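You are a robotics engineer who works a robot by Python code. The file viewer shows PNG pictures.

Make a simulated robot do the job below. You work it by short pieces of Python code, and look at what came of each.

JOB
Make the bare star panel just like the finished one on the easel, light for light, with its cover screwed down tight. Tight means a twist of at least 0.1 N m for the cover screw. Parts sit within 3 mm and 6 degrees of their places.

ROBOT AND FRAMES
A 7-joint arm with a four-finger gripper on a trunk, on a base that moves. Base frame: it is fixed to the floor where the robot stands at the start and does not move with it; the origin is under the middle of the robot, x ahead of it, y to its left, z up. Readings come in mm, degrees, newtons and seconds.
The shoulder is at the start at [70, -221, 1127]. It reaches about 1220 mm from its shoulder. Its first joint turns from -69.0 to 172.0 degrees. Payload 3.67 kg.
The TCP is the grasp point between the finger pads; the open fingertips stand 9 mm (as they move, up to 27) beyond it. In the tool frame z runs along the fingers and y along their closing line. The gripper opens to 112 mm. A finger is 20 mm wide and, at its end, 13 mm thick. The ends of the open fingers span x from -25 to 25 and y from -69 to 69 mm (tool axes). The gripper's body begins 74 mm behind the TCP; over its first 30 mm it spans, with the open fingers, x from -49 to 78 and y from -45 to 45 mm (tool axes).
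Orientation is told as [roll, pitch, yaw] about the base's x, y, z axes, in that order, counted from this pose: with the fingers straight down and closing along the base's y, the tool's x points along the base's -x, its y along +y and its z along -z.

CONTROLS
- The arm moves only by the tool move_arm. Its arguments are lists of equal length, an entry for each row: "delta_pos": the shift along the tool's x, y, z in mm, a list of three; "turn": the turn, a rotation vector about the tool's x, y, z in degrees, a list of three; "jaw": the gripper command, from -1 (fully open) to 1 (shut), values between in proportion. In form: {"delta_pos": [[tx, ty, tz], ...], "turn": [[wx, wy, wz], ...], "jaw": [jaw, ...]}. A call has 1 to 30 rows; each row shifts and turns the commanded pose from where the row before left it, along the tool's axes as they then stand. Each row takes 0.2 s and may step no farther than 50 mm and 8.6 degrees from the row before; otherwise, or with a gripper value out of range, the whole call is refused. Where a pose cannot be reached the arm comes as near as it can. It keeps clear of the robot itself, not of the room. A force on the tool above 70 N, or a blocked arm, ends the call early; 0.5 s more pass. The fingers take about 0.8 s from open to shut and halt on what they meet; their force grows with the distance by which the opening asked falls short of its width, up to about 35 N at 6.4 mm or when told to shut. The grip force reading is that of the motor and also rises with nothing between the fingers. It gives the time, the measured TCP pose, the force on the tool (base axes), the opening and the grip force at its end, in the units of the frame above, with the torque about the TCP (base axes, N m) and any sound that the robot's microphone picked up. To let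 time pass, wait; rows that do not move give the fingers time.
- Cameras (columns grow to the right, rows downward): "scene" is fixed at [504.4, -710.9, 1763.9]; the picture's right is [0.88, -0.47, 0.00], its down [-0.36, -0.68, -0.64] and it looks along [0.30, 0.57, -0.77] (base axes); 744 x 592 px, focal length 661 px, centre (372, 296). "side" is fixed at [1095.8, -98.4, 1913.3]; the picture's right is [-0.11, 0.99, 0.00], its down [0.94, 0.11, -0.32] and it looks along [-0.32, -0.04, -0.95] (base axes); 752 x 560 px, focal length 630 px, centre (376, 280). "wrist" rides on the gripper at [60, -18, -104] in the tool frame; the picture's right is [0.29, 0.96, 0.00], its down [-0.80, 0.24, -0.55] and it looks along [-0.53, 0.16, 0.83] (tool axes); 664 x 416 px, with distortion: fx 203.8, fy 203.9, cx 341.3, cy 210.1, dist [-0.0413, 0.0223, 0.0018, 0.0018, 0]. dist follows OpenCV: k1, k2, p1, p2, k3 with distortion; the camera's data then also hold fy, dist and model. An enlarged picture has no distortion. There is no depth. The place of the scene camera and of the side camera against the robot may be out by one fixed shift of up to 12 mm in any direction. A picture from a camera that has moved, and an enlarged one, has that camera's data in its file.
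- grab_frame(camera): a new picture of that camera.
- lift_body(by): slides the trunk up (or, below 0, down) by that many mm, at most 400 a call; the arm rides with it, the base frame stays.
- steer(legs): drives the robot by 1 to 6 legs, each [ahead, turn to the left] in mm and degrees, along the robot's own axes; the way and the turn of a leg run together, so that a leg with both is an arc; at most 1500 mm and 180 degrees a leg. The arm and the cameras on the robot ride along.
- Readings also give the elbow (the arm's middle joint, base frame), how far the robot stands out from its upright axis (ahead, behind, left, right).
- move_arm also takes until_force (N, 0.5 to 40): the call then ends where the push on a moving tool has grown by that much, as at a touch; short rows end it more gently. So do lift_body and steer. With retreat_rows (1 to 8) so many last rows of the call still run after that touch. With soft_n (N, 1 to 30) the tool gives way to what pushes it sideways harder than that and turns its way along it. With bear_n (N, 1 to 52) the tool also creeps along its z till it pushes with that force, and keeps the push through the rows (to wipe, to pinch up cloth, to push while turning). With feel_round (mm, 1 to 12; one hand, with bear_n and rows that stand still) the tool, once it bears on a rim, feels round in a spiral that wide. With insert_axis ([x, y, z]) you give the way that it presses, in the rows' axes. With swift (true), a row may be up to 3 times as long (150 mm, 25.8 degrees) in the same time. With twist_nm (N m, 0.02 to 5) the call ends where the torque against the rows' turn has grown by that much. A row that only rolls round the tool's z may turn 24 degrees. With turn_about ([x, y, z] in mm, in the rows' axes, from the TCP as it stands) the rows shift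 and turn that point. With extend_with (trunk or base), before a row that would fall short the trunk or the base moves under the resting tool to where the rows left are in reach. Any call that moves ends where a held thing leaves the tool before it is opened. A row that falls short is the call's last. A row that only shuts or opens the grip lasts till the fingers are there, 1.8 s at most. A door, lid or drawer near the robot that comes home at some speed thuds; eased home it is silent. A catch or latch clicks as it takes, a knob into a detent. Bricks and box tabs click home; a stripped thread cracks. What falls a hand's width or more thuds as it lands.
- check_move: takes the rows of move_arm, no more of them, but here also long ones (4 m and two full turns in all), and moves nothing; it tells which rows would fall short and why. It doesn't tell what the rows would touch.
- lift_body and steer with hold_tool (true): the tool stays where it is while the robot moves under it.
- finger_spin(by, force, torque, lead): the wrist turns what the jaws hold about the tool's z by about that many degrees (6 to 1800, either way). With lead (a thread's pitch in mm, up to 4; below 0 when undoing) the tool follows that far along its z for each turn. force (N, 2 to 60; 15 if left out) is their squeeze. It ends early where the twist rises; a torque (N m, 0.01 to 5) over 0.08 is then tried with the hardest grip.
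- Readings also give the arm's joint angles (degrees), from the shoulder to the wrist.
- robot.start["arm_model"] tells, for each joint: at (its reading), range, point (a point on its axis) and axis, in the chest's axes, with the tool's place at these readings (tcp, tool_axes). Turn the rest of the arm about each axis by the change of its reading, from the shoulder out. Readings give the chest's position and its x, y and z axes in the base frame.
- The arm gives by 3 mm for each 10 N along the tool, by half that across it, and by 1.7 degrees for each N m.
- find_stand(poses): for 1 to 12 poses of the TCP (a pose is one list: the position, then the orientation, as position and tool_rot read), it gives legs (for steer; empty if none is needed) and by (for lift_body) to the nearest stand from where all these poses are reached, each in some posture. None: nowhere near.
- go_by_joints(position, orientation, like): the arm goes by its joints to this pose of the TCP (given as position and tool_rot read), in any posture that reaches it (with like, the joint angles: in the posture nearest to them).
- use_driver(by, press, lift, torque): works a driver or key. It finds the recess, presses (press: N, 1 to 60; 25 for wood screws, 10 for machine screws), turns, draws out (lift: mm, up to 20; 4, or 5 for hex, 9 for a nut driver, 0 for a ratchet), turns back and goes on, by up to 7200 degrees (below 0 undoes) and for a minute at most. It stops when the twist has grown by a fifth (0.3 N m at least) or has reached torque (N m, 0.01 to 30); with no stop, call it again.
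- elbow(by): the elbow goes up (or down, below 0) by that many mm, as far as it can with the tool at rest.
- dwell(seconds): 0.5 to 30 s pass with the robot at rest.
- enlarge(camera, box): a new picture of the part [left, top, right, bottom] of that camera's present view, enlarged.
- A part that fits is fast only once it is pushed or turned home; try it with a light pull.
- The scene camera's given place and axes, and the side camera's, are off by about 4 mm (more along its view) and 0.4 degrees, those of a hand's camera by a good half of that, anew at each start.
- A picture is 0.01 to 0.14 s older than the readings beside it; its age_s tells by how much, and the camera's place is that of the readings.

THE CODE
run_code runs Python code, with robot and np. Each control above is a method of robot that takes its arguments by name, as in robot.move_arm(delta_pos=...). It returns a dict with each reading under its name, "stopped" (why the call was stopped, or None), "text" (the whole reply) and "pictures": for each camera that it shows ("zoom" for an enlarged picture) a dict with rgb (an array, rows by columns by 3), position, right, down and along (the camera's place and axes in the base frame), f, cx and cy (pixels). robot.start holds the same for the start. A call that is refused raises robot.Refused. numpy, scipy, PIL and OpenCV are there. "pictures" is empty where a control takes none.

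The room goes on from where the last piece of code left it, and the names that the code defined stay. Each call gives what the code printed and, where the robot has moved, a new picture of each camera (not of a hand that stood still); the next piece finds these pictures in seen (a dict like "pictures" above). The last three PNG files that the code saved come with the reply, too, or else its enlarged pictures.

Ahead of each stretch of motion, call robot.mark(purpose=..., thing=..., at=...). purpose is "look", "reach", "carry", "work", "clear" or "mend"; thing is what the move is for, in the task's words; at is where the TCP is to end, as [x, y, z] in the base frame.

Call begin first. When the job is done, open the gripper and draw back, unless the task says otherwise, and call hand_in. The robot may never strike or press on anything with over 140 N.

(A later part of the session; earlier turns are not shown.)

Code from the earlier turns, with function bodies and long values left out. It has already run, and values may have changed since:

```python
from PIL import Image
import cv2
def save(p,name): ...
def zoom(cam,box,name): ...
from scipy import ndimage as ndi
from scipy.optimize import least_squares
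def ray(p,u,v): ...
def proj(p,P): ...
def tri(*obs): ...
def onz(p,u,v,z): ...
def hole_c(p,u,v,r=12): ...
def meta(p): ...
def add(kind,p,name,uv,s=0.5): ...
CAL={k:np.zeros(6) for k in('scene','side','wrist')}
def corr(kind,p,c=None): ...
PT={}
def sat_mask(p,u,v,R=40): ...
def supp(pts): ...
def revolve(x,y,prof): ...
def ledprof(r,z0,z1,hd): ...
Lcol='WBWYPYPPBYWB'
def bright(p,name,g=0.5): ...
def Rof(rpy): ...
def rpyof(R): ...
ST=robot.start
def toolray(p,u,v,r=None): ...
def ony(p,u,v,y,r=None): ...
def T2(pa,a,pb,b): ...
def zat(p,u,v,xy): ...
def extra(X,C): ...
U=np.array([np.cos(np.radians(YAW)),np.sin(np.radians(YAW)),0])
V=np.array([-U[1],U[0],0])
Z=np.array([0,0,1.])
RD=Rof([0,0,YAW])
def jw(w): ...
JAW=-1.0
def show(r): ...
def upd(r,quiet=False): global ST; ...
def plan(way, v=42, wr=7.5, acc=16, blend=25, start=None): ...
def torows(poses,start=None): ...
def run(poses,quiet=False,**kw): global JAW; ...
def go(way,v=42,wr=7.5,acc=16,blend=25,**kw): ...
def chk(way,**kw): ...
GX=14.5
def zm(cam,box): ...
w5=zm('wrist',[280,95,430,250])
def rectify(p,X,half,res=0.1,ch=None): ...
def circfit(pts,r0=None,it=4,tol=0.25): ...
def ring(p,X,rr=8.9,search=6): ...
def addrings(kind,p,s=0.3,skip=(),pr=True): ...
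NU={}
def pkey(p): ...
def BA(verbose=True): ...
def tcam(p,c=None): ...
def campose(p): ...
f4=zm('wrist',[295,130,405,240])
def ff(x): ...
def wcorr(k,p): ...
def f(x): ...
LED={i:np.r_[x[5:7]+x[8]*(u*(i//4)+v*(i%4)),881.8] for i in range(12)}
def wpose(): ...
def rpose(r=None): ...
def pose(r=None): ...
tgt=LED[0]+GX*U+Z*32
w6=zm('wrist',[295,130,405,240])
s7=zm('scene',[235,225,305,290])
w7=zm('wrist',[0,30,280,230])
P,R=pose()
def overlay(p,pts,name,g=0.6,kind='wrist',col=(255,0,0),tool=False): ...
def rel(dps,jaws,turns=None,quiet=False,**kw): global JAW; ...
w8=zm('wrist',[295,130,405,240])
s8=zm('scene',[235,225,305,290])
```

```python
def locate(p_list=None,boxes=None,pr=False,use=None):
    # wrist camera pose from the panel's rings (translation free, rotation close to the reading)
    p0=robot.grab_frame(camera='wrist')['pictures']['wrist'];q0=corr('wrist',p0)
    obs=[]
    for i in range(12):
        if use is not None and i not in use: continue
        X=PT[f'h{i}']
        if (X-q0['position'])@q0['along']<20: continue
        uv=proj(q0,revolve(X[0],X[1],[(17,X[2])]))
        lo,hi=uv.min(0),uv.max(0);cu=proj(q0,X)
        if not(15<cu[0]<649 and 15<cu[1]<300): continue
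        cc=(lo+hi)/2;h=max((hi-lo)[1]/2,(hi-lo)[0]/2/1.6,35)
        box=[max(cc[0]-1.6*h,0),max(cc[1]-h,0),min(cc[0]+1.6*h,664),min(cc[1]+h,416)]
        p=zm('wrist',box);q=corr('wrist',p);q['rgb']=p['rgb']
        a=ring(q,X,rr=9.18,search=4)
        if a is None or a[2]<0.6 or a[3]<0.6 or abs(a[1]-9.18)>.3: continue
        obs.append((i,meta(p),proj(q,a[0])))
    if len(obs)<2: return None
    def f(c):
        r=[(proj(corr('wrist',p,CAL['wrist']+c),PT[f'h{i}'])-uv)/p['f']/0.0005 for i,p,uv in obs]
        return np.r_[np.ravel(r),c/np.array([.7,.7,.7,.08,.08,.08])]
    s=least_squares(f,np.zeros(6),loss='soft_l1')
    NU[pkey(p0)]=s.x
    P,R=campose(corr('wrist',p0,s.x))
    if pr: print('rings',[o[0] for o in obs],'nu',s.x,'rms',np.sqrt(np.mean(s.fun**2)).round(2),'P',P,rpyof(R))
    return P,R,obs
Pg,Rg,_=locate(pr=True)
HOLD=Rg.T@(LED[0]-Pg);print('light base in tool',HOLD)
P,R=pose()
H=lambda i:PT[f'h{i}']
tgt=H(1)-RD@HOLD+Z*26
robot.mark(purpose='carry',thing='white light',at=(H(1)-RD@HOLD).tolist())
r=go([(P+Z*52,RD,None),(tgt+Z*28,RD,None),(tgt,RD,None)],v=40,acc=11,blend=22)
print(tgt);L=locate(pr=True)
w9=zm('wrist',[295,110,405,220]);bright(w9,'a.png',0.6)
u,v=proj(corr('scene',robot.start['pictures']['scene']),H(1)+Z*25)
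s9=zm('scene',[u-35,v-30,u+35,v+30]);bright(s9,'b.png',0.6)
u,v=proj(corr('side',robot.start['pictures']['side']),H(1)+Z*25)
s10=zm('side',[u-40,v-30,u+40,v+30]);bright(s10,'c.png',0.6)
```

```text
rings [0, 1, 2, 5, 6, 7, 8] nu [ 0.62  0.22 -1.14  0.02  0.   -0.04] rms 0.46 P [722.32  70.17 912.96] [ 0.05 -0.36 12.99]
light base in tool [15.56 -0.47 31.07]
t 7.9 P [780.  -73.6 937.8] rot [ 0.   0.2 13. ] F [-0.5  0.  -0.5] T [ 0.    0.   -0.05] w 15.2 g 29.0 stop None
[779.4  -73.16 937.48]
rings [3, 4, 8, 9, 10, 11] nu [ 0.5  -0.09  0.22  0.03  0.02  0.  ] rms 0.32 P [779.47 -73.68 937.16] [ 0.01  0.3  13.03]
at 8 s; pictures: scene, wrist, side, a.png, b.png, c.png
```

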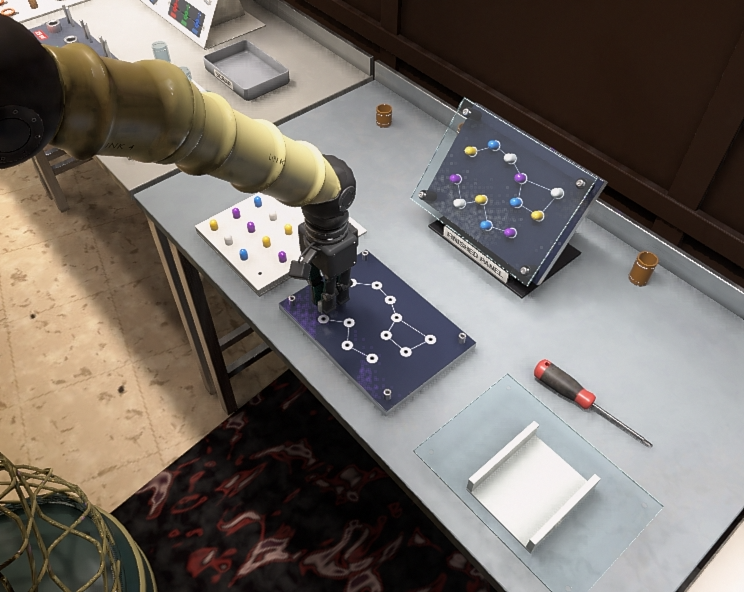

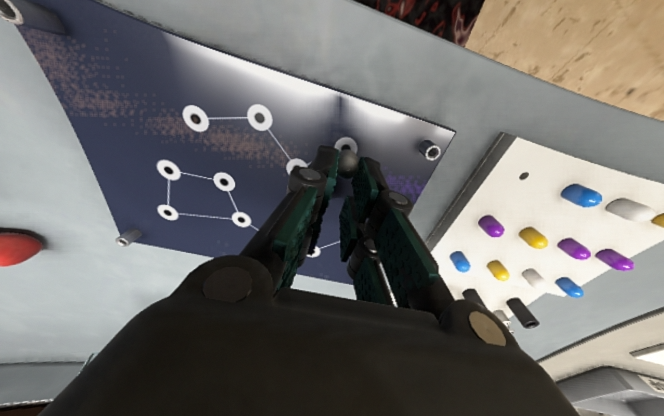

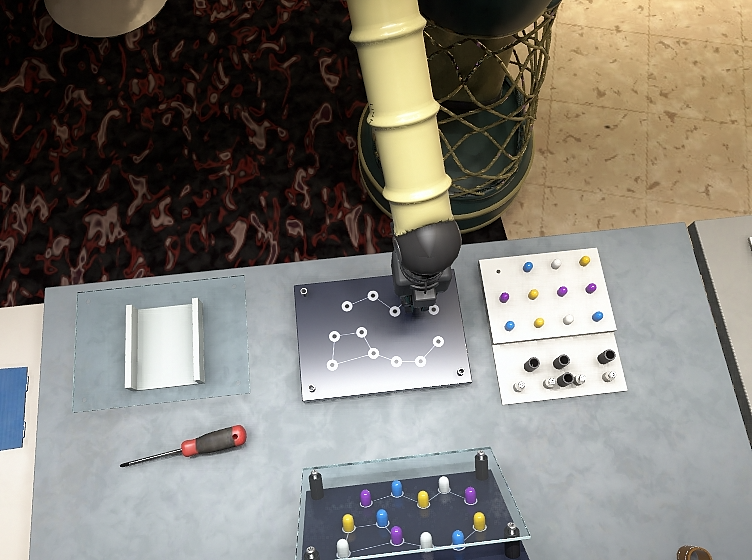

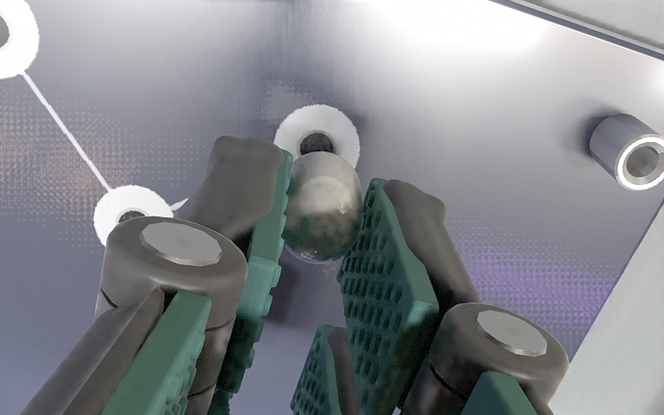

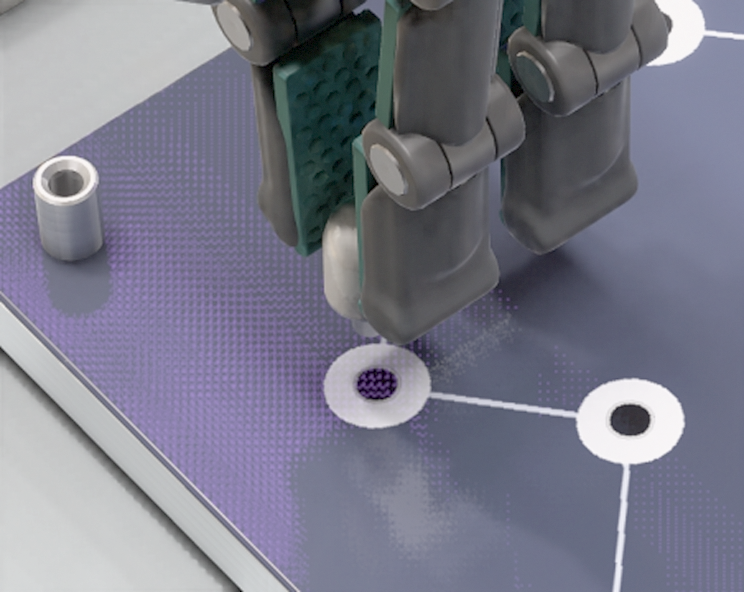

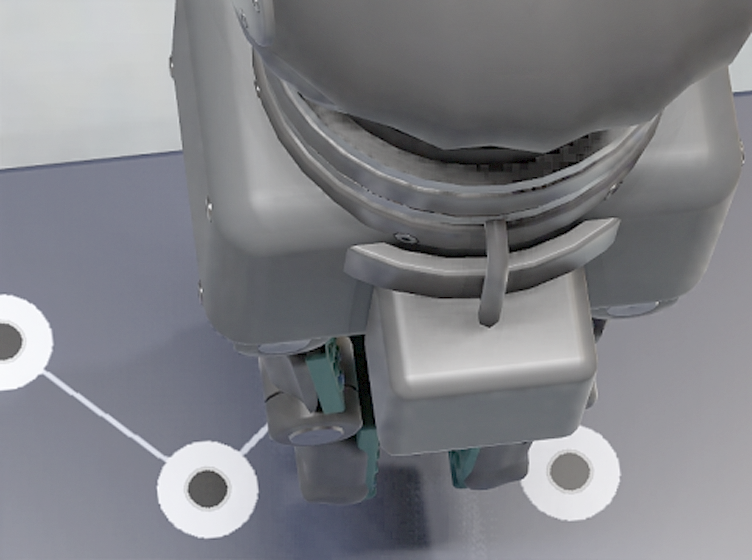

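```python
P,R,_=L
def toolrev(c,prof):
    a=revolve(0,0,prof);return np.c_[c[0]+a[:,0],c[1]+a[:,1],c[2]-a[:,2]]
lp=ledprof(7.1,0,21.5,7.1)
overlay(w9,[toolrev(HOLD,lp),toolrev(HOLD,[(3.2,0),(3.2,-10)])],'a.png',tool=True)
overlay(s9,[P+toolrev(HOLD,lp)@R.T,P+toolrev(HOLD,[(3.2,0),(3.2,-10)])@R.T,H(1)],'b.png',kind='scene')
tip=P+R@(HOLD+[0,0,10]);print('tip-hole',tip-H(1))
q=wcorr('wrist',w9);uv=proj(q,LED[0]);print(uv)
t1=zm('wrist',[470,140,620,240]);overlay(t1,[revolve(*LED[0][:2],[(3.6,881.8)])]+[revolve(*LED[i][:2],ledprof(7.1,881.8,903.3,7.1)) for i in (1,4,5)],'c.png',g=1)
```

```text
tip-hole [-0.14 -0.57 15.76]
[988.07 245.55]
at 8 s; pictures: a.png, b.png, c.png
```

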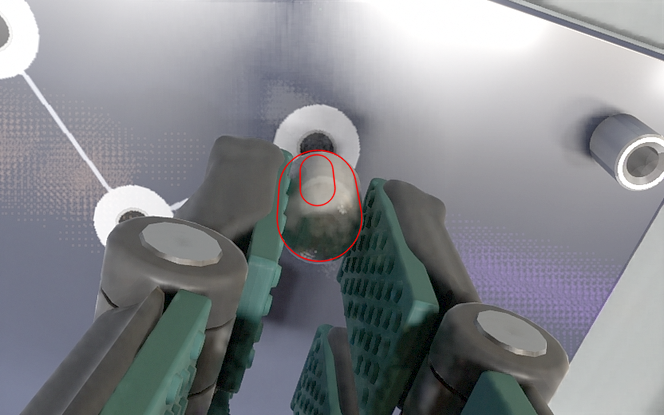

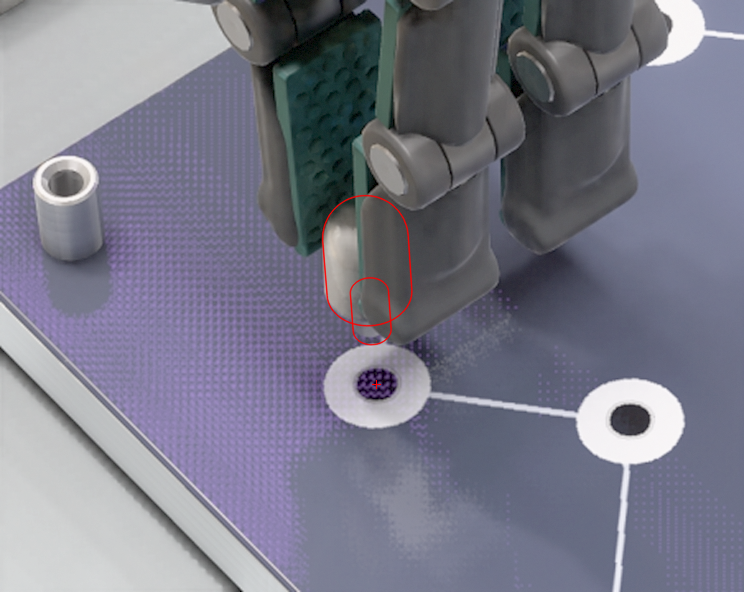

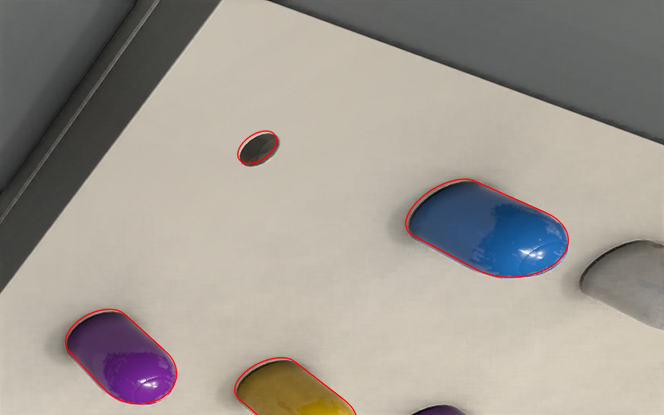

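```python
HOLD=HOLD+[-0.1,0.45,0]
P,R,_=L
d=H(1)-(P+R@HOLD);print(d)
steps=[5,5,5,4,3,2,2,2,2]
dl=R.T@np.r_[d[:2],0];dz=R.T@(-Z)
dps=[dz*s+(dl/2 if i<2 else 0) for i,s in enumerate(steps)]
robot.mark(purpose='work',thing='white light',at=(H(1)-RD@HOLD).tolist())
r=rel(dps,JAW,until_force=8)
print(r['text'])
L=locate(pr=True);P,R,_=L;print('base-hole',P+R@HOLD-H(1))
u,v=proj(corr('scene',robot.start['pictures']['scene']),H(1)+Z*15)
s9=zm('scene',[u-35,v-30,u+35,v+30]);bright(s9,'b.png',0.6)
w9=zm('wrist',[295,110,405,220]);bright(w9,'a.png',0.6)
```

```text
[  0.09   0.1  -25.76]
t 10.2 P [780.2 -73.6 916.2] rot [ 0.   0.2 13. ] F [-0.1 -1.1 -3. ] T [0.   0.01 0.03] w 15.2 g 28.2 stop stopped in row 9: the force on the tool changed by as much as was asked; the commanded pose now lies on the row's line, as far along as the tool got
time_s: 10.2
position: [780.2, -73.6, 916.2]
tool_rot: [0.0, 0.2, 13.0]
wrist_force: [-0.1, -1.1, -3.0]
torque: [0.0, 0.01, 0.03]
gripper_width: 15.2
grasp_force: 28.2
joint angles: [135.0, -0.8, 15.8, 95.6, -15.9, -41.7, 10.9]
elbow: [461.8, -203.3, 1471.5]
joints allow a turn about the tool's z of: [80.0, -220.0]
trunk travel left (down, up): [-576.0, 264.0]
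robot x, y, heading: [-1.0, -0.3, 0.2]
stands out: [850.0, 280.0, 300.0, 300.0]
chest position: [0.3, 0.1, 1132.6]
chest axes: [[1.0, 0.0, -0.0003], [0.0, 1.0, 0.0], [0.0003, 0.0, 1.0]]
stopped in row 9: the force on the tool changed by as much as was asked; the commanded pose now lies on the row's line, as far along as the tool got
rings [3, 4, 6, 8, 9, 10, 11] nu [ 0.87  1.03 -0.27  0.03 -0.03 -0.02] rms 0.53 P [779.76 -73.7  916.02] [-0.05  0.24 13.05]
base-hole [ 0.24 -0.14  4.61]
at 10 s; pictures: scene, wrist, side, b.png, a.png
```

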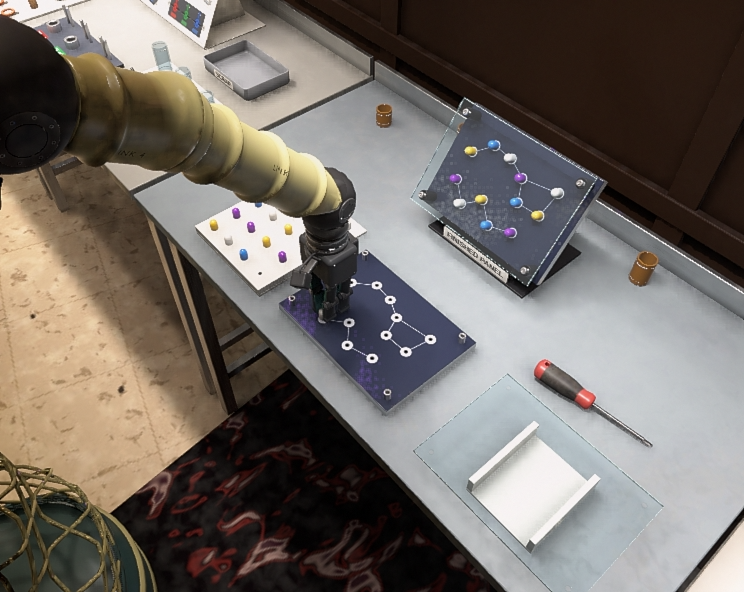

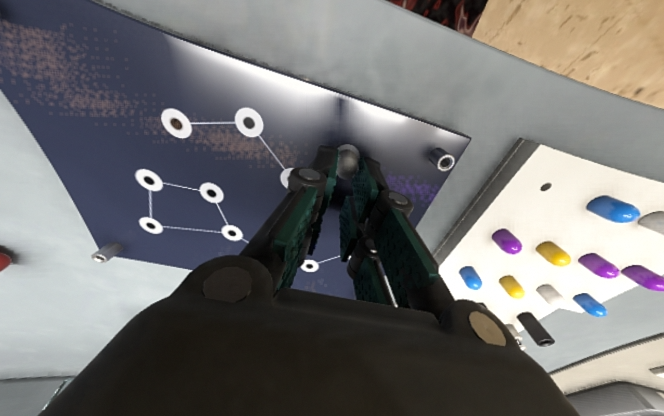

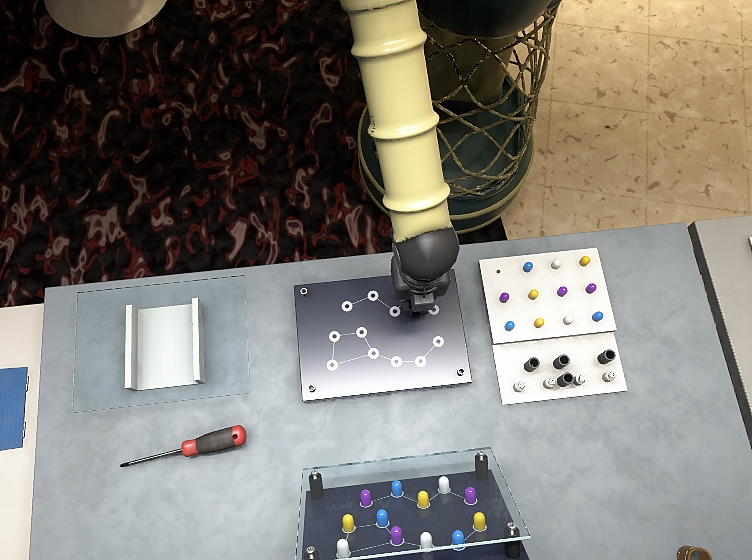

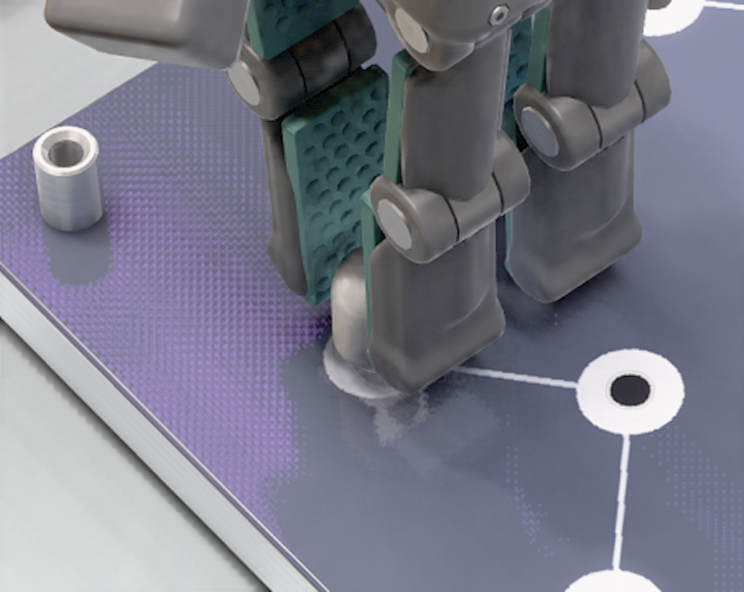

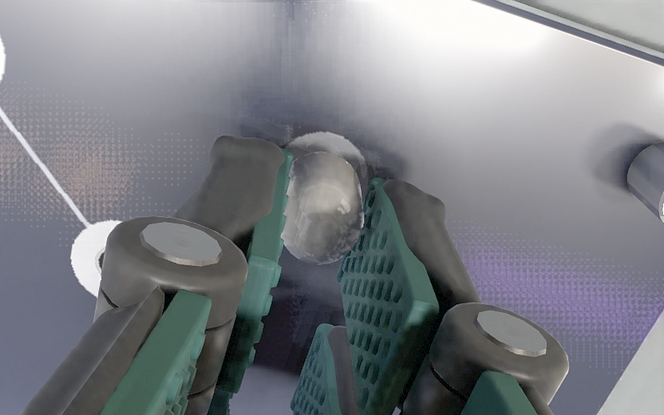

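```python
r=rel([[0,0,2]]*6,JAW,until_force=22)
print(r['text'])
L=locate(pr=True);P,R,_=L;print('base-hole',P+R@HOLD-H(1))
u,v=proj(corr('scene',robot.start['pictures']['scene']),H(1)+Z*15)
s9=zm('scene',[u-35,v-30,u+35,v+30]);bright(s9,'b.png',0.6)
w9=zm('wrist',[295,110,405,220]);bright(w9,'a.png',0.6)
```

```text
t 11.6 P [781.6 -72.9 911.8] rot [-0.1  0.3 13. ] F [ 2.  -1.8 10.7] T [-0.12  0.12  0.04] w 15.2 g 28.5 stop None
time_s: 11.6
position: [781.6, -72.9, 911.8]
tool_rot: [-0.1, 0.3, 13.0]
wrist_force: [2.0, -1.8, 10.7]
torque: [-0.12, 0.12, 0.04]
gripper_width: 15.2
grasp_force: 28.5
joint angles: [134.5, -1.1, 15.6, 95.4, -15.9, -41.4, 10.9]
elbow: [466.6, -202.3, 1466.8]
joints allow a turn about the tool's z of: [80.0, -220.0]
trunk travel left (down, up): [-576.0, 264.0]
robot x, y, heading: [-1.0, -0.3, 0.2]
stands out: [850.0, 280.0, 300.0, 300.0]
chest position: [-0.9, -0.1, 1131.9]
chest axes: [[1.0, 0.0, 0.0006], [0.0, 1.0, 0.0], [-0.0006, 0.0, 1.0]]
heard: snap
rings [3, 4, 6, 8, 9, 10, 11] nu [-1.02 -0.08 -0.02  0.11  0.   -0.  ] rms 0.55 P [779.7  -73.52 910.38] [-0.11  0.43 13.05]
base-hole [ 0.09 -0.02 -0.98]
at 12 s; pictures: scene, wrist, side, b.png, a.png
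```

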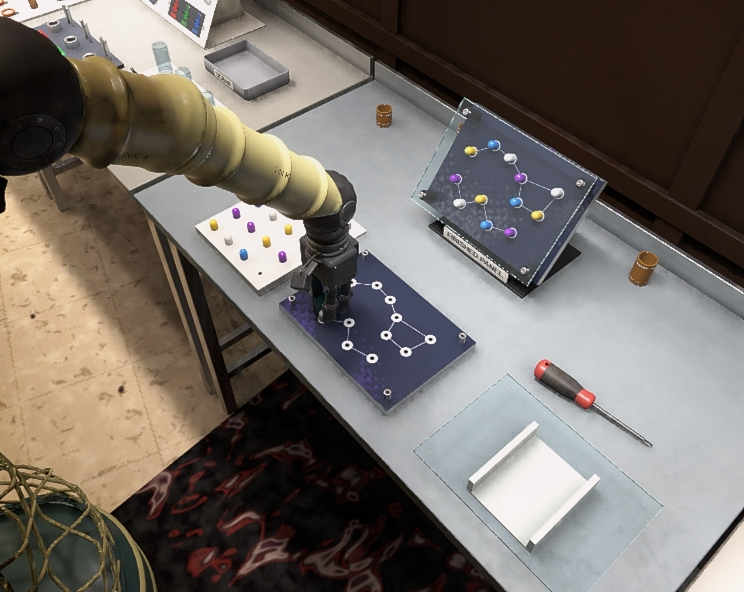

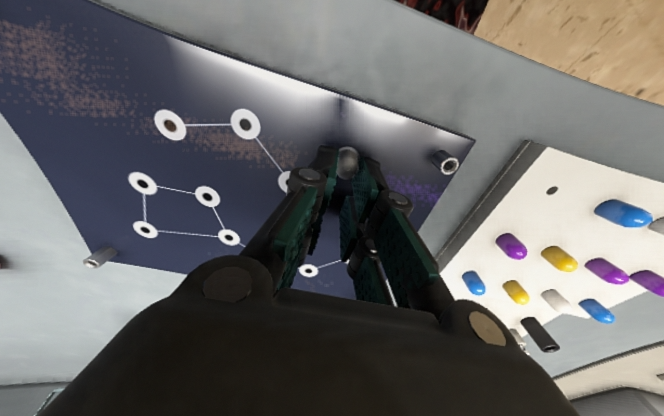

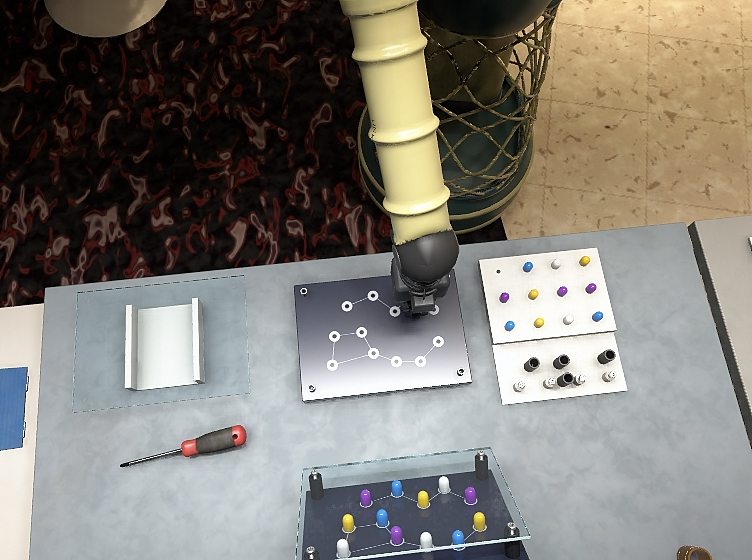

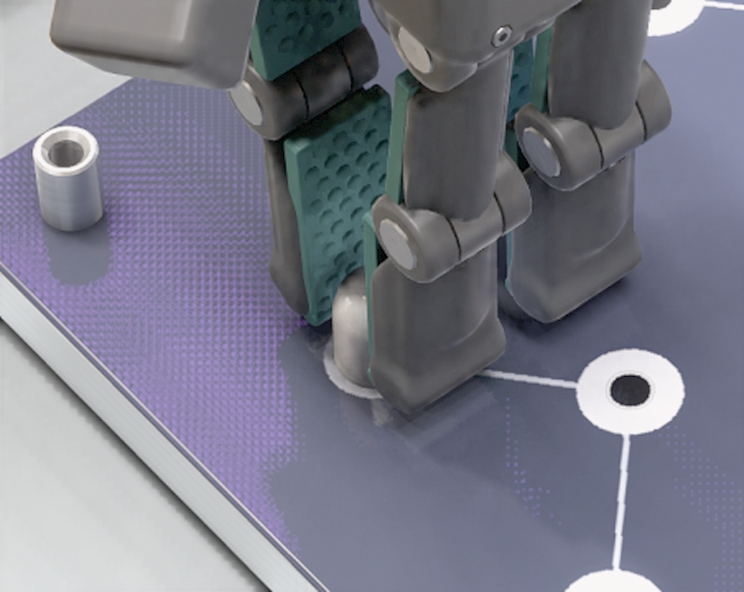

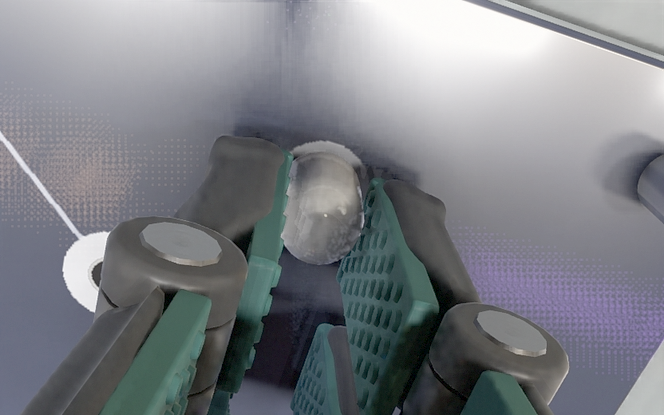

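```python
def grads(p,sig=1.2):
    im=np.sqrt(p['rgb'].astype(np.float32)/255.)
    return [np.stack([ndi.gaussian_filter(im[...,c],sig,order=o) for c in range(3)],-1) for o in((0,1),(1,0))]
def outline(q,pts,n=120):
    uv=proj(q,pts).astype(np.float32);h=cv2.convexHull(uv)[:,0].astype(float);h=np.r_[h,h[:1]]
    s=np.r_[0,np.cumsum(np.linalg.norm(np.diff(h,axis=0),axis=1))];t=np.linspace(0,s[-1],n,endpoint=False)
    o=np.c_[np.interp(t,s,h[:,0]),np.interp(t,s,h[:,1])];d=np.roll(o,-1,0)-np.roll(o,1,0)
    nn=np.c_[d[:,1],-d[:,0]];nn/=np.linalg.norm(nn,axis=1)[:,None]
    return o,nn
def escore(G,o,nn,cap=0.02):
    co=[o[...,1],o[...,0]]
    g=np.stack([ndi.map_coordinates(G[0][...,c],co,order=1)*nn[...,0]+ndi.map_coordinates(G[1][...,c],co,order=1)*nn[...,1] for c in range(3)],-1)
    g=np.linalg.norm(g,axis=-1)
    return (g/(g+cap)).mean(-1)
def fitrev(p,q,X,prof,rng=3,axes=None,G=None,mk=None):
    # best shift in the plane for a solid of revolution, by edge strength along its outline
    G=grads(p) if G is None else G
    mk=mk or (lambda X:revolve(X[0],X[1],[(r,X[2]+z) for r,z in prof]))
    X=np.array(X,float);ax=np.eye(3)[:2] if axes is None else np.array(axes,float)
    for r_,st in((rng,.25),(.3,.05)):
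        o,nn=outline(q,mk(X));c0=mk(X).mean(0)
        J=np.array([proj(q,c0+a)-proj(q,c0) for a in ax])
        g=np.arange(-r_,r_+1e-6,st);D=np.stack(np.meshgrid(*[g]*len(ax)),-1).reshape(-1,len(ax))
        sc=escore(G,o[None]+(D@J)[:,None],nn[None]);k=sc.argmax();X=X+D[k]@ax
    return X,sc[k]
def zoomat(X,half=16,hmin=35,cam='wrist'):
    p0=robot.grab_frame(camera=cam)['pictures'][cam];q0=corr(cam,p0);Hh,W=p0['rgb'].shape[:2]
    uv=proj(q0,np.array(X)+half*np.array([[a,b,c] for a in(-1,1) for b in(-1,1) for c in(-1,1)])*.75)
    lo,hi=uv.min(0),uv.max(0);cc=(lo+hi)/2;h=max((hi-lo)[1]/2,(hi-lo)[0]/2*Hh/W,hmin)
    return zm(cam,[max(cc[0]-h*W/Hh,0),max(cc[1]-h,0),min(cc[0]+h*W/Hh,W),min(cc[1]+h,Hh)])
from scipy.optimize import minimize
views=[(t1,(1,4)),(w6,(0,1,4)),(w8,(1,)),(f4,(0,1,4,8)),(w5,(0,1,2,4,7,8))]
VG=[(grads(p),wcorr('wrist',p),ii) for p,ii in views]
def grid(x,i):
    u=np.array([np.cos(np.radians(x[2])),np.sin(np.radians(x[2]))]);v=np.array([-u[1],u[0]])
    return x[:2]+x[3]*(u*(i//4)+v*(i%4))
def cost(x):
    return -np.mean([escore(G,*outline(q,revolve(*grid(x,i),ledprof(*x[4:8])))) for G,q,ii in VG for i in ii])
x0=np.r_[LED[0][:2]+[.2,.3],12.95,49.9,6.8,882,903.3,6.8]
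s=minimize(cost,x0,method='Nelder-Mead',options=dict(initial_simplex=np.vstack([x0,x0+np.diag([.4,.4,.1,.1,.2,.5,.5,.5])]),maxfev=500,xatol=.02,fatol=1e-4));print(s.x,s.fun)
GRID=s.x
overlay(t1,[revolve(*grid(s.x,i),ledprof(*s.x[4:8])) for i in (1,4,5)]+[revolve(*grid(s.x,0),[(3.5,s.x[5])])],'a.png',g=1)
overlay(w6,[revolve(*grid(s.x,i),ledprof(*s.x[4:8])) for i in (0,1,4)],'b.png',g=.7)
```

```text
[707.62  66.7   12.91  49.84   7.3  882.41 903.54   8.64] -0.736232148424489
at 12 s; pictures: a.png, b.png
```

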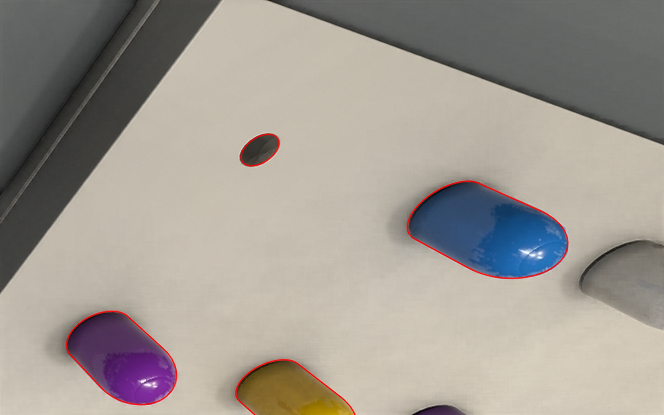

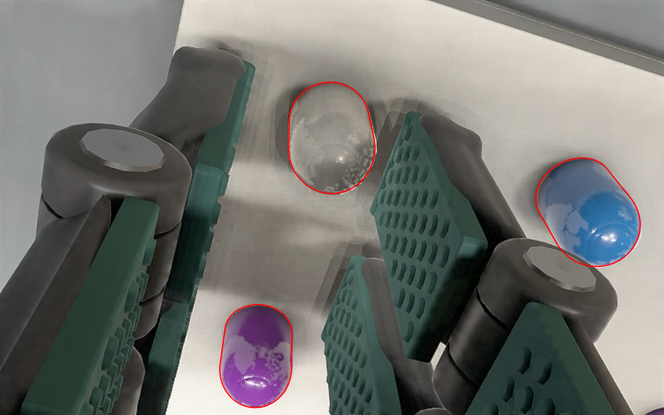

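```python
LED={i:np.r_[grid(GRID,i),GRID[5]] for i in range(12)}
LP=ledprof(7.3,0,21.1,8.64)
order=[(0,1),(1,3),(4,0),(5,2),(6,4),(8,9),(9,5),(3,10),(7,8),(11,6),(10,7),(2,11)]
want={0:'P',1:'W',2:'Y',3:'B',4:'P',5:'Y',6:'B',7:'W',8:'P',9:'B',10:'Y',11:'W'}
assert all(Lcol[a]==want[b] for a,b in order)
def clear(c,o,r,w=13.5):
    d=o-c;u,v=d@U,abs(d@V)
    return np.hypot(max(-10.5-u,u-40.5,0),max(v-w-13,0))-r
for k,(a,b) in enumerate(order):
    print(a,b,np.round([H(b)@U,H(b)@V]),'min clear',round(min([clear(H(b),H(c),7.3) for _,c in order[:k]]+[clear(H(b),PT[f'p{j}'],5.2) for j in range(4)]),1))
HY=-0.1;GZ=30.5;GX=15.0
def heard(r): return [l for l in r['text'].split('\n') if l.startswith('heard')]
def gocmd(way,P0,jaw0=None,**kw):
    # path from an estimated commanded position, keeping the commanded orientation RD
    mk={k:kw.pop(k) for k in('v','wr','acc','blend') if k in kw}
    ps=plan(way,start=(P0,RD),**mk)
    return runs(ps,(P0,RD),**kw)
def runs(ps,start,quiet=False,**kw):
    global JAW
    rows=torows(ps,start);n=len(ps)
    for a in range(0,n,30):
        r=robot.move_arm(**{k:x[a:a+30] for k,x in rows.items()},**kw);JAW=rows['jaw'][min(a+30,n)-1]
        upd(r,quiet)
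        if r['stopped']: break
    return r
def seeled(i,pr=True):
    p=zoomat(LED[i]+Z*10);q=corr('wrist',p);X,sc=fitrev(p,q,LED[i],LP,rng=3.5)
    P,R=campose(p);t=R.T@(X-P)
    if pr: print('light',i,'in tool',t,'score',round(sc,2),'vs grid',X-LED[i],'rpy',rpyof(R))
    return t,sc,p,X
def release_and_fetch(Pseat,sink,i,name):
    robot.mark(purpose='reach',thing=name,at=(LED[i]+GX*U+Z*GZ).tolist())
    P0=Pseat-Z*sink
    pre=[(P0+Z*sink*.7,RD,jw(13)),(Pseat+Z*1,RD,jw(26)),(Pseat+Z*2,RD,jw(26))]
    tgt=LED[i]+GX*U+Z*(GZ+12)
    global JAW;JAW=jw(26)
    top=955
    ps=plan([(np.r_[Pseat[:2],top],RD,None),(np.r_[tgt[:2],top+5],RD,None),(tgt,RD,None)],start=(pre[-1][0],RD),v=42,acc=12,blend=18)
    return runs(pre+ps,(P0,RD))
r=release_and_fetch(L[0],5.0,1,'blue light')
t,sc,p,X=seeled(1);overlay(p,[revolve(*X[:2],[(a,X[2]+b) for a,b in LP])],'a.png')
p=zoomat(H(1)+Z*10,25,cam='scene');overlay(p,[revolve(*H(1)[:2],[(a,H(1)[2]+b) for a,b in LP])],'b.png',kind='scene')
```

```text
0 1 [ 727. -247.] min clear 30.0
1 3 [ 723. -315.] min clear 34.1
4 0 [ 759. -215.] min clear 14.8
5 2 [ 755. -281.] min clear 11.7
6 4 [ 737. -361.] min clear 12.5
8 9 [ 785. -341.] min clear 30.1
9 5 [ 815. -215.] min clear 10.4
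3 10 [ 787. -387.] min clear 12.2
7 8 [ 823. -325.] min clear 20.1
11 6 [ 845. -249.] min clear 13.5
10 7 [ 841. -289.] min clear 4.7
2 11 [ 835. -395.] min clear 4.0
t 14.8 P [712.8 119.7 924.6] rot [-0.2  0.2 13.1] F [0.8 0.2 0.2] T [-0.01 -0.01  0.01] w 26.2 g 0.0 stop None
light 1 in tool [15.37 -1.35 40.46] score 0.76 vs grid [1.2 0.1 0. ] rpy [-0.25  0.34 13.17]
at 15 s; pictures: scene, wrist, side, a.png, b.png
```

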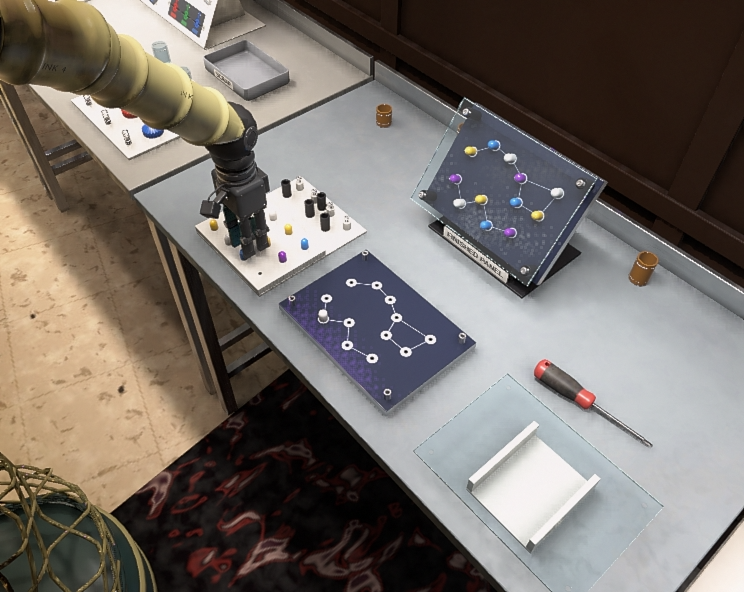

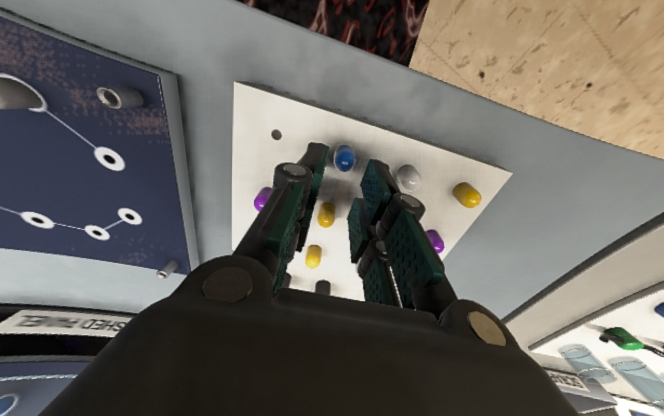

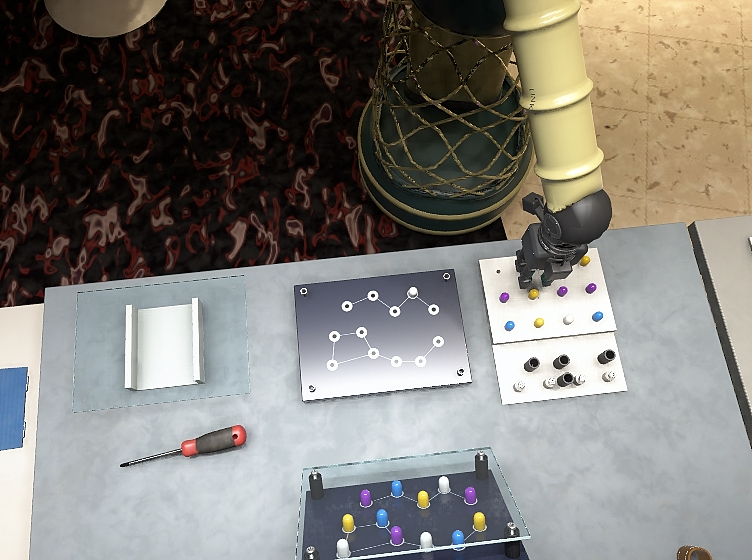

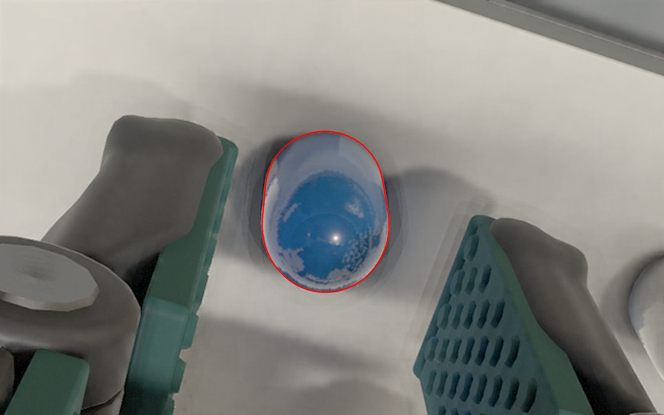

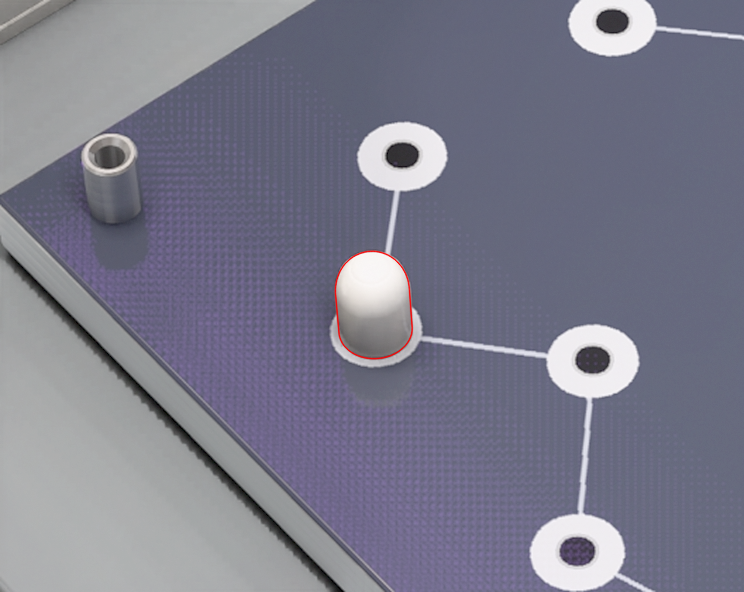

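```python
def bestpose():
    P,R=pose();Pr,Rr=rpose()
    return (P+Pr-np.array([.6,.4,.7]))/2,R
def grasp_carry(t,i,h,name,gap=22):
    global JAW
    P,R=bestpose()
    d=RD@(t-[GX,HY,GZ]);d[2]=LED[i][2]+GZ-P[2]
    Pg=P+d
    robot.mark(purpose='reach',thing=name,at=Pg.tolist())
    runs([(P+d*[.8,.8,.5],RD,jw(24)),(P+d*[1,1,.9],RD,jw(22)),(Pg,RD,jw(20)),(Pg,RD,jw(6))],(P,RD),quiet=True)
    Pz=bestpose()[0][2];hz=Pz-LED[i][2]
    print('gripped w',ST['gripper_width'],'g',ST['grasp_force'],'F',ST['wrist_force'],'hz',round(hz,2))
    assert 13<ST['gripper_width']<16.5
    hold=np.array([GX,HY,hz])
    tgt=H(h)-RD@hold+Z*gap
    robot.mark(purpose='carry',thing=name,at=(H(h)-RD@hold).tolist())
    ps=[(Pg+Z*3,RD,JAW),(Pg+Z*10,RD,JAW)]
    ps+=plan([(np.r_[Pg[:2],964],RD,None),(np.r_[tgt[:2],964],RD,None),(tgt,RD,None)],start=(Pg+Z*10,RD),v=42,acc=13,blend=20)
    runs(ps,(Pg,RD),quiet=True)
    return hold
def aim(hold,h,name='a.png'):
    P,R=pose();Pb,_=bestpose()
    p=zoomat(P+R@(hold+[0,0,2]),22);G=grads(p)
    qt=tcam(p)
    hd,s1=fitrev(p,qt,hold,None,rng=2.5,axes=[[1,0,0]],G=G,mk=lambda X:toolrev(X,LP))
    X=H(h)+Z*(P[2]-Pb[2])   # same height under the hand as the best pose gives
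    q=corr('wrist',p)
    Xr,s2=fitrev(p,q,X,[(9.18,0)],rng=2.5,G=G)
    ht=R.T@(Xr-P)
    d=Xr-(P+R@hd)
    L=locate();d2=None if L is None else H(h)-(L[0]+L[1]@hd)
    print('hold',hd,round(s1,2),'ring',round(s2,2),'d',d,'by all rings',d2,None if L is None else len(L[2]),'rpy',rpyof(R),'w',ST['gripper_width'])
    overlay(p,[toolrev(hd,LP),(revolve(*Xr[:2],[(9.18,Xr[2])])-P)@R],name,tool=True)
    return hd,d,d2,s1,s2
hold=grasp_carry(t,1,3,'blue light')
hd,d,d2,s1,s2=aim(hold,3)
```

```text
gripped w 15.2 g 24.4 F [0.3, 0.9, 1.3] hz 31.78
hold [14.6  -0.1  31.78] 0.59 ring 0.61 d [  0.63   1.68 -20.77] by all rings [  0.88   1.86 -21.73] 5 rpy [-0.07  0.1  13.06] w 15.2
at 19 s; pictures: scene, wrist, side, a.png
```

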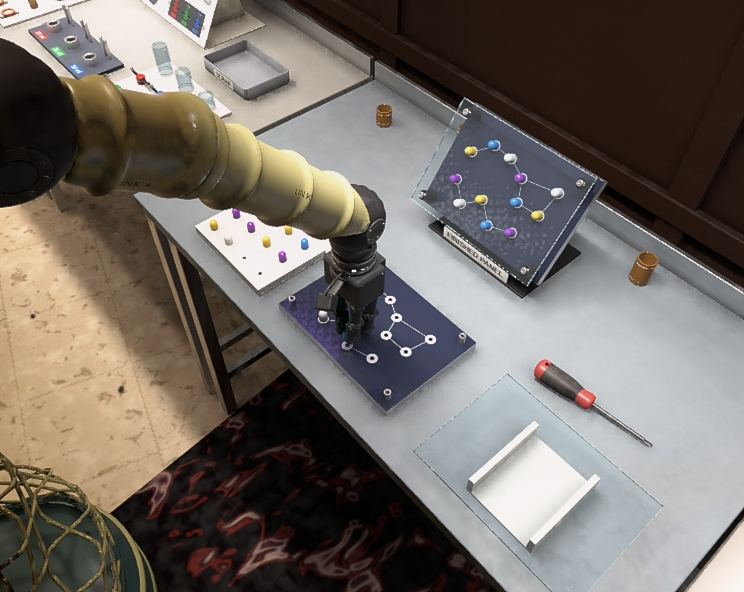

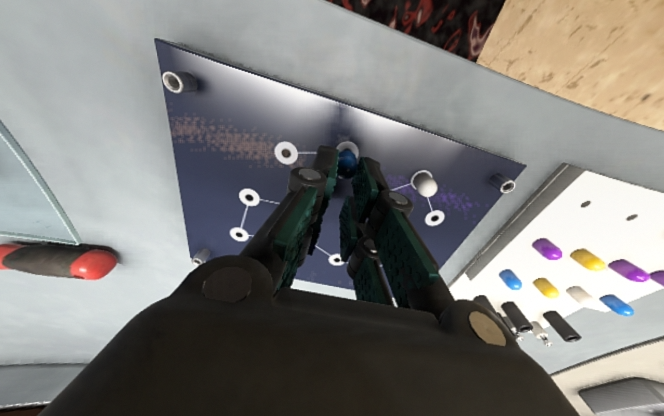

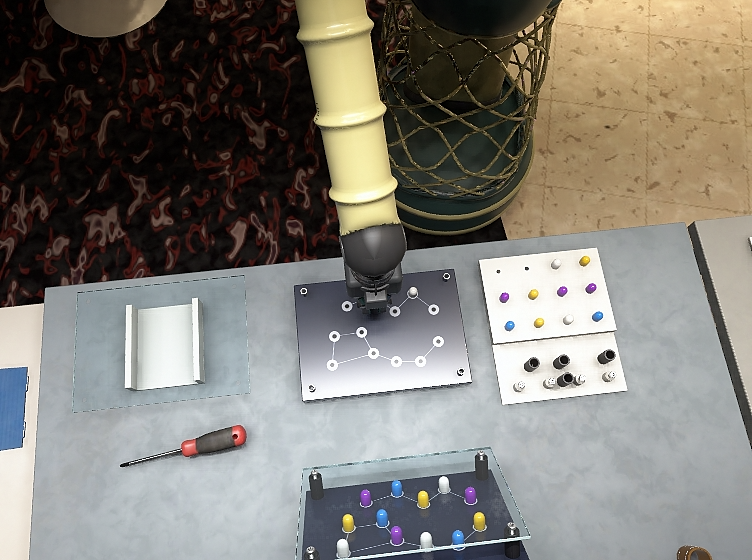

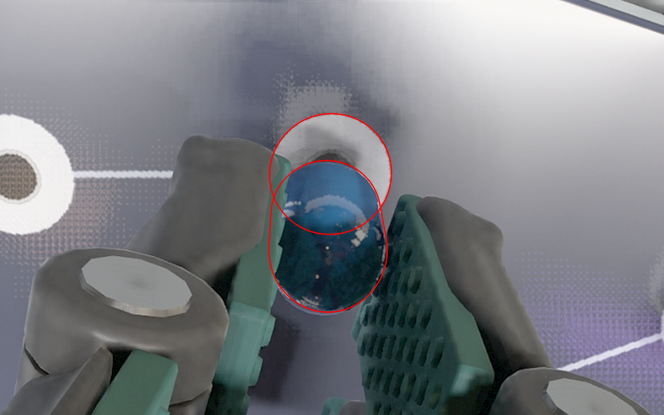

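```python
def insert(hd,d,d2,h,name,over=5.5):
    dd=d if d2 is None else (d+d2)/2
    P,R=pose();tot=-dd[2]+over
    st=np.array([5,5,4,3.5,3,3,2.5,2]);st=st/st.sum()*tot
    dl=RD.T@np.r_[dd[:2],0]
    dps=[np.array([0,0,s])+(dl*[.7,.3][i] if i<2 else 0) for i,s in enumerate(st)]
    robot.mark(purpose='work',thing=name,at=(H(h)-RD@hd).tolist())
    r=rel(dps,JAW,until_force=22,quiet=True)
    Pb,R=bestpose();e=Pb+R@hd-H(h)
    print('pressed',heard(r),'F',r['wrist_force'],'base-hole',e,'stop',r['stopped'])
    ok=any('snap' in x for x in heard(r)) and e[2]<1.2
    Pseat=H(h)-R@hd
    return ok,Pseat,float(np.clip(r['wrist_force'][2]*.3+.5,0,8))
ok,Pseat,sink=insert(hd,d,d2,3,'blue light');print(ok,Pseat,sink)
```

```text
pressed ['heard: snap'] F [0.9, -4.7, 9.4] base-hole [ 0.68 -0.16  0.43] stop None
True [ 790.01 -140.57  912.12] 3.32
at 21 s; pictures: scene, wrist, side
```

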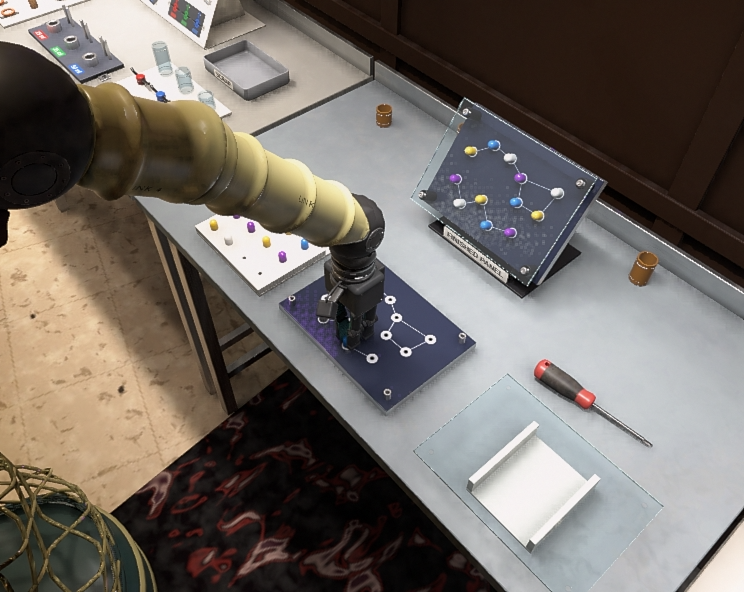

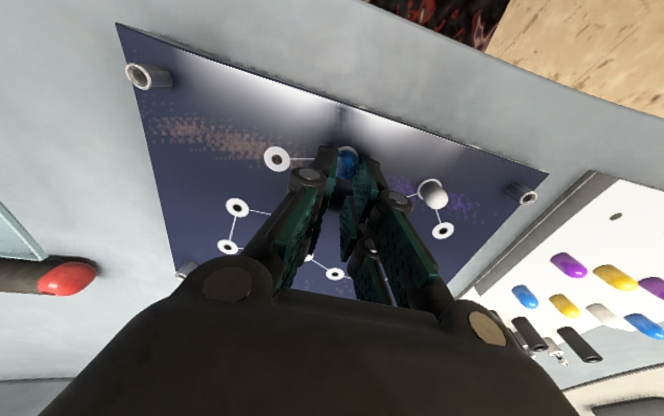

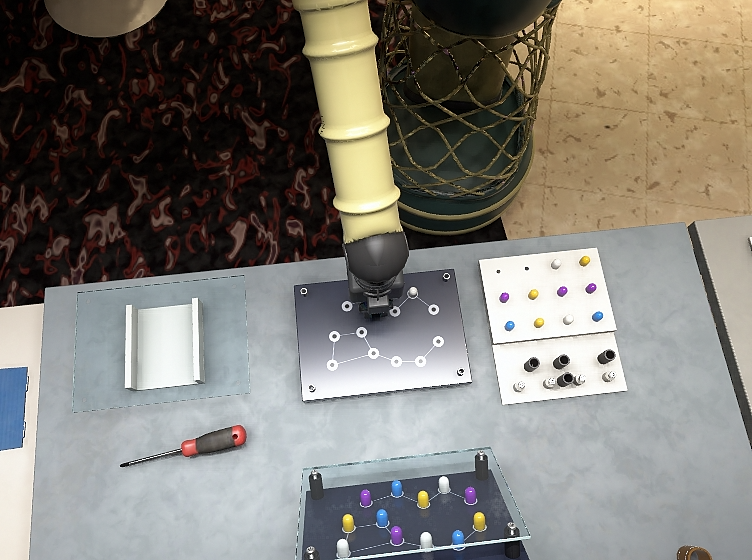

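```python
CN={'W':'white light','B':'blue light','P':'purple light','Y':'yellow light'}
def cycle(i,h):
    global Pseat,sink,hd,d,d2,t,hold
    name=CN[Lcol[i]];print('---',name,i,'->',h)
    r=release_and_fetch(Pseat,sink,i,name)
    assert r['stopped'] is None
    t,sc,p,X=seeled(i)
    assert sc>0.5 and np.linalg.norm(X-LED[i])<2.6
    hold=grasp_carry(t,i,h,name)
    assert ST['stopped'] is None
    hd,d,d2,s1,s2=aim(hold,h)
    assert s1>.4 and s2>.4 and abs(hd[0]-GX)<1.8 and (d2 is None or np.linalg.norm((d-d2)[:2])<.8)
    ok,Pseat,sink=insert(hd,d,d2,h,name)
    assert ok
for i,h in order[2:4]: cycle(i,h)
p=zm('scene',[270,240,490,420]);save(p,'b.png')
```

```text
--- purple light 4 -> 0
t 24.5 P [771.7  83.4 925.3] rot [ 0.   0.2 13.2] F [ 0.3  0.3 -0.5] T [ 0.   -0.01 -0.05] w 26.2 g 0.0 stop None
light 4 in tool [14.59 -2.24 41.61] score 0.72 vs grid [ 0.1 -0.7  0. ] rpy [ 0.03  0.37 13.16]
gripped w 15.3 g 26.2 F [-0.4, -0.1, 1.0] hz 30.24
hold [15.1  -0.1  30.24] 0.55 ring 0.59 d [  1.08   1.05 -22.4 ] by all rings [  0.89   0.88 -22.32] 7 rpy [ 0.06  0.41 13.2 ] w 15.3
pressed ['heard: snap'] F [-0.7, -0.6, 13.5] base-hole [ 0.6  -0.56  1.38] stop None
Traceback (most recent call last):
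  File "code29", line 16, in <module>
    for i,h in order[2:4]: cycle(i,h)
                           ~~~~~^^^^^
  File "code29", line 15, in cycle
    assert ok
           ^^
AssertionError
at 30 s; pictures: scene, wrist, side, a.png
```

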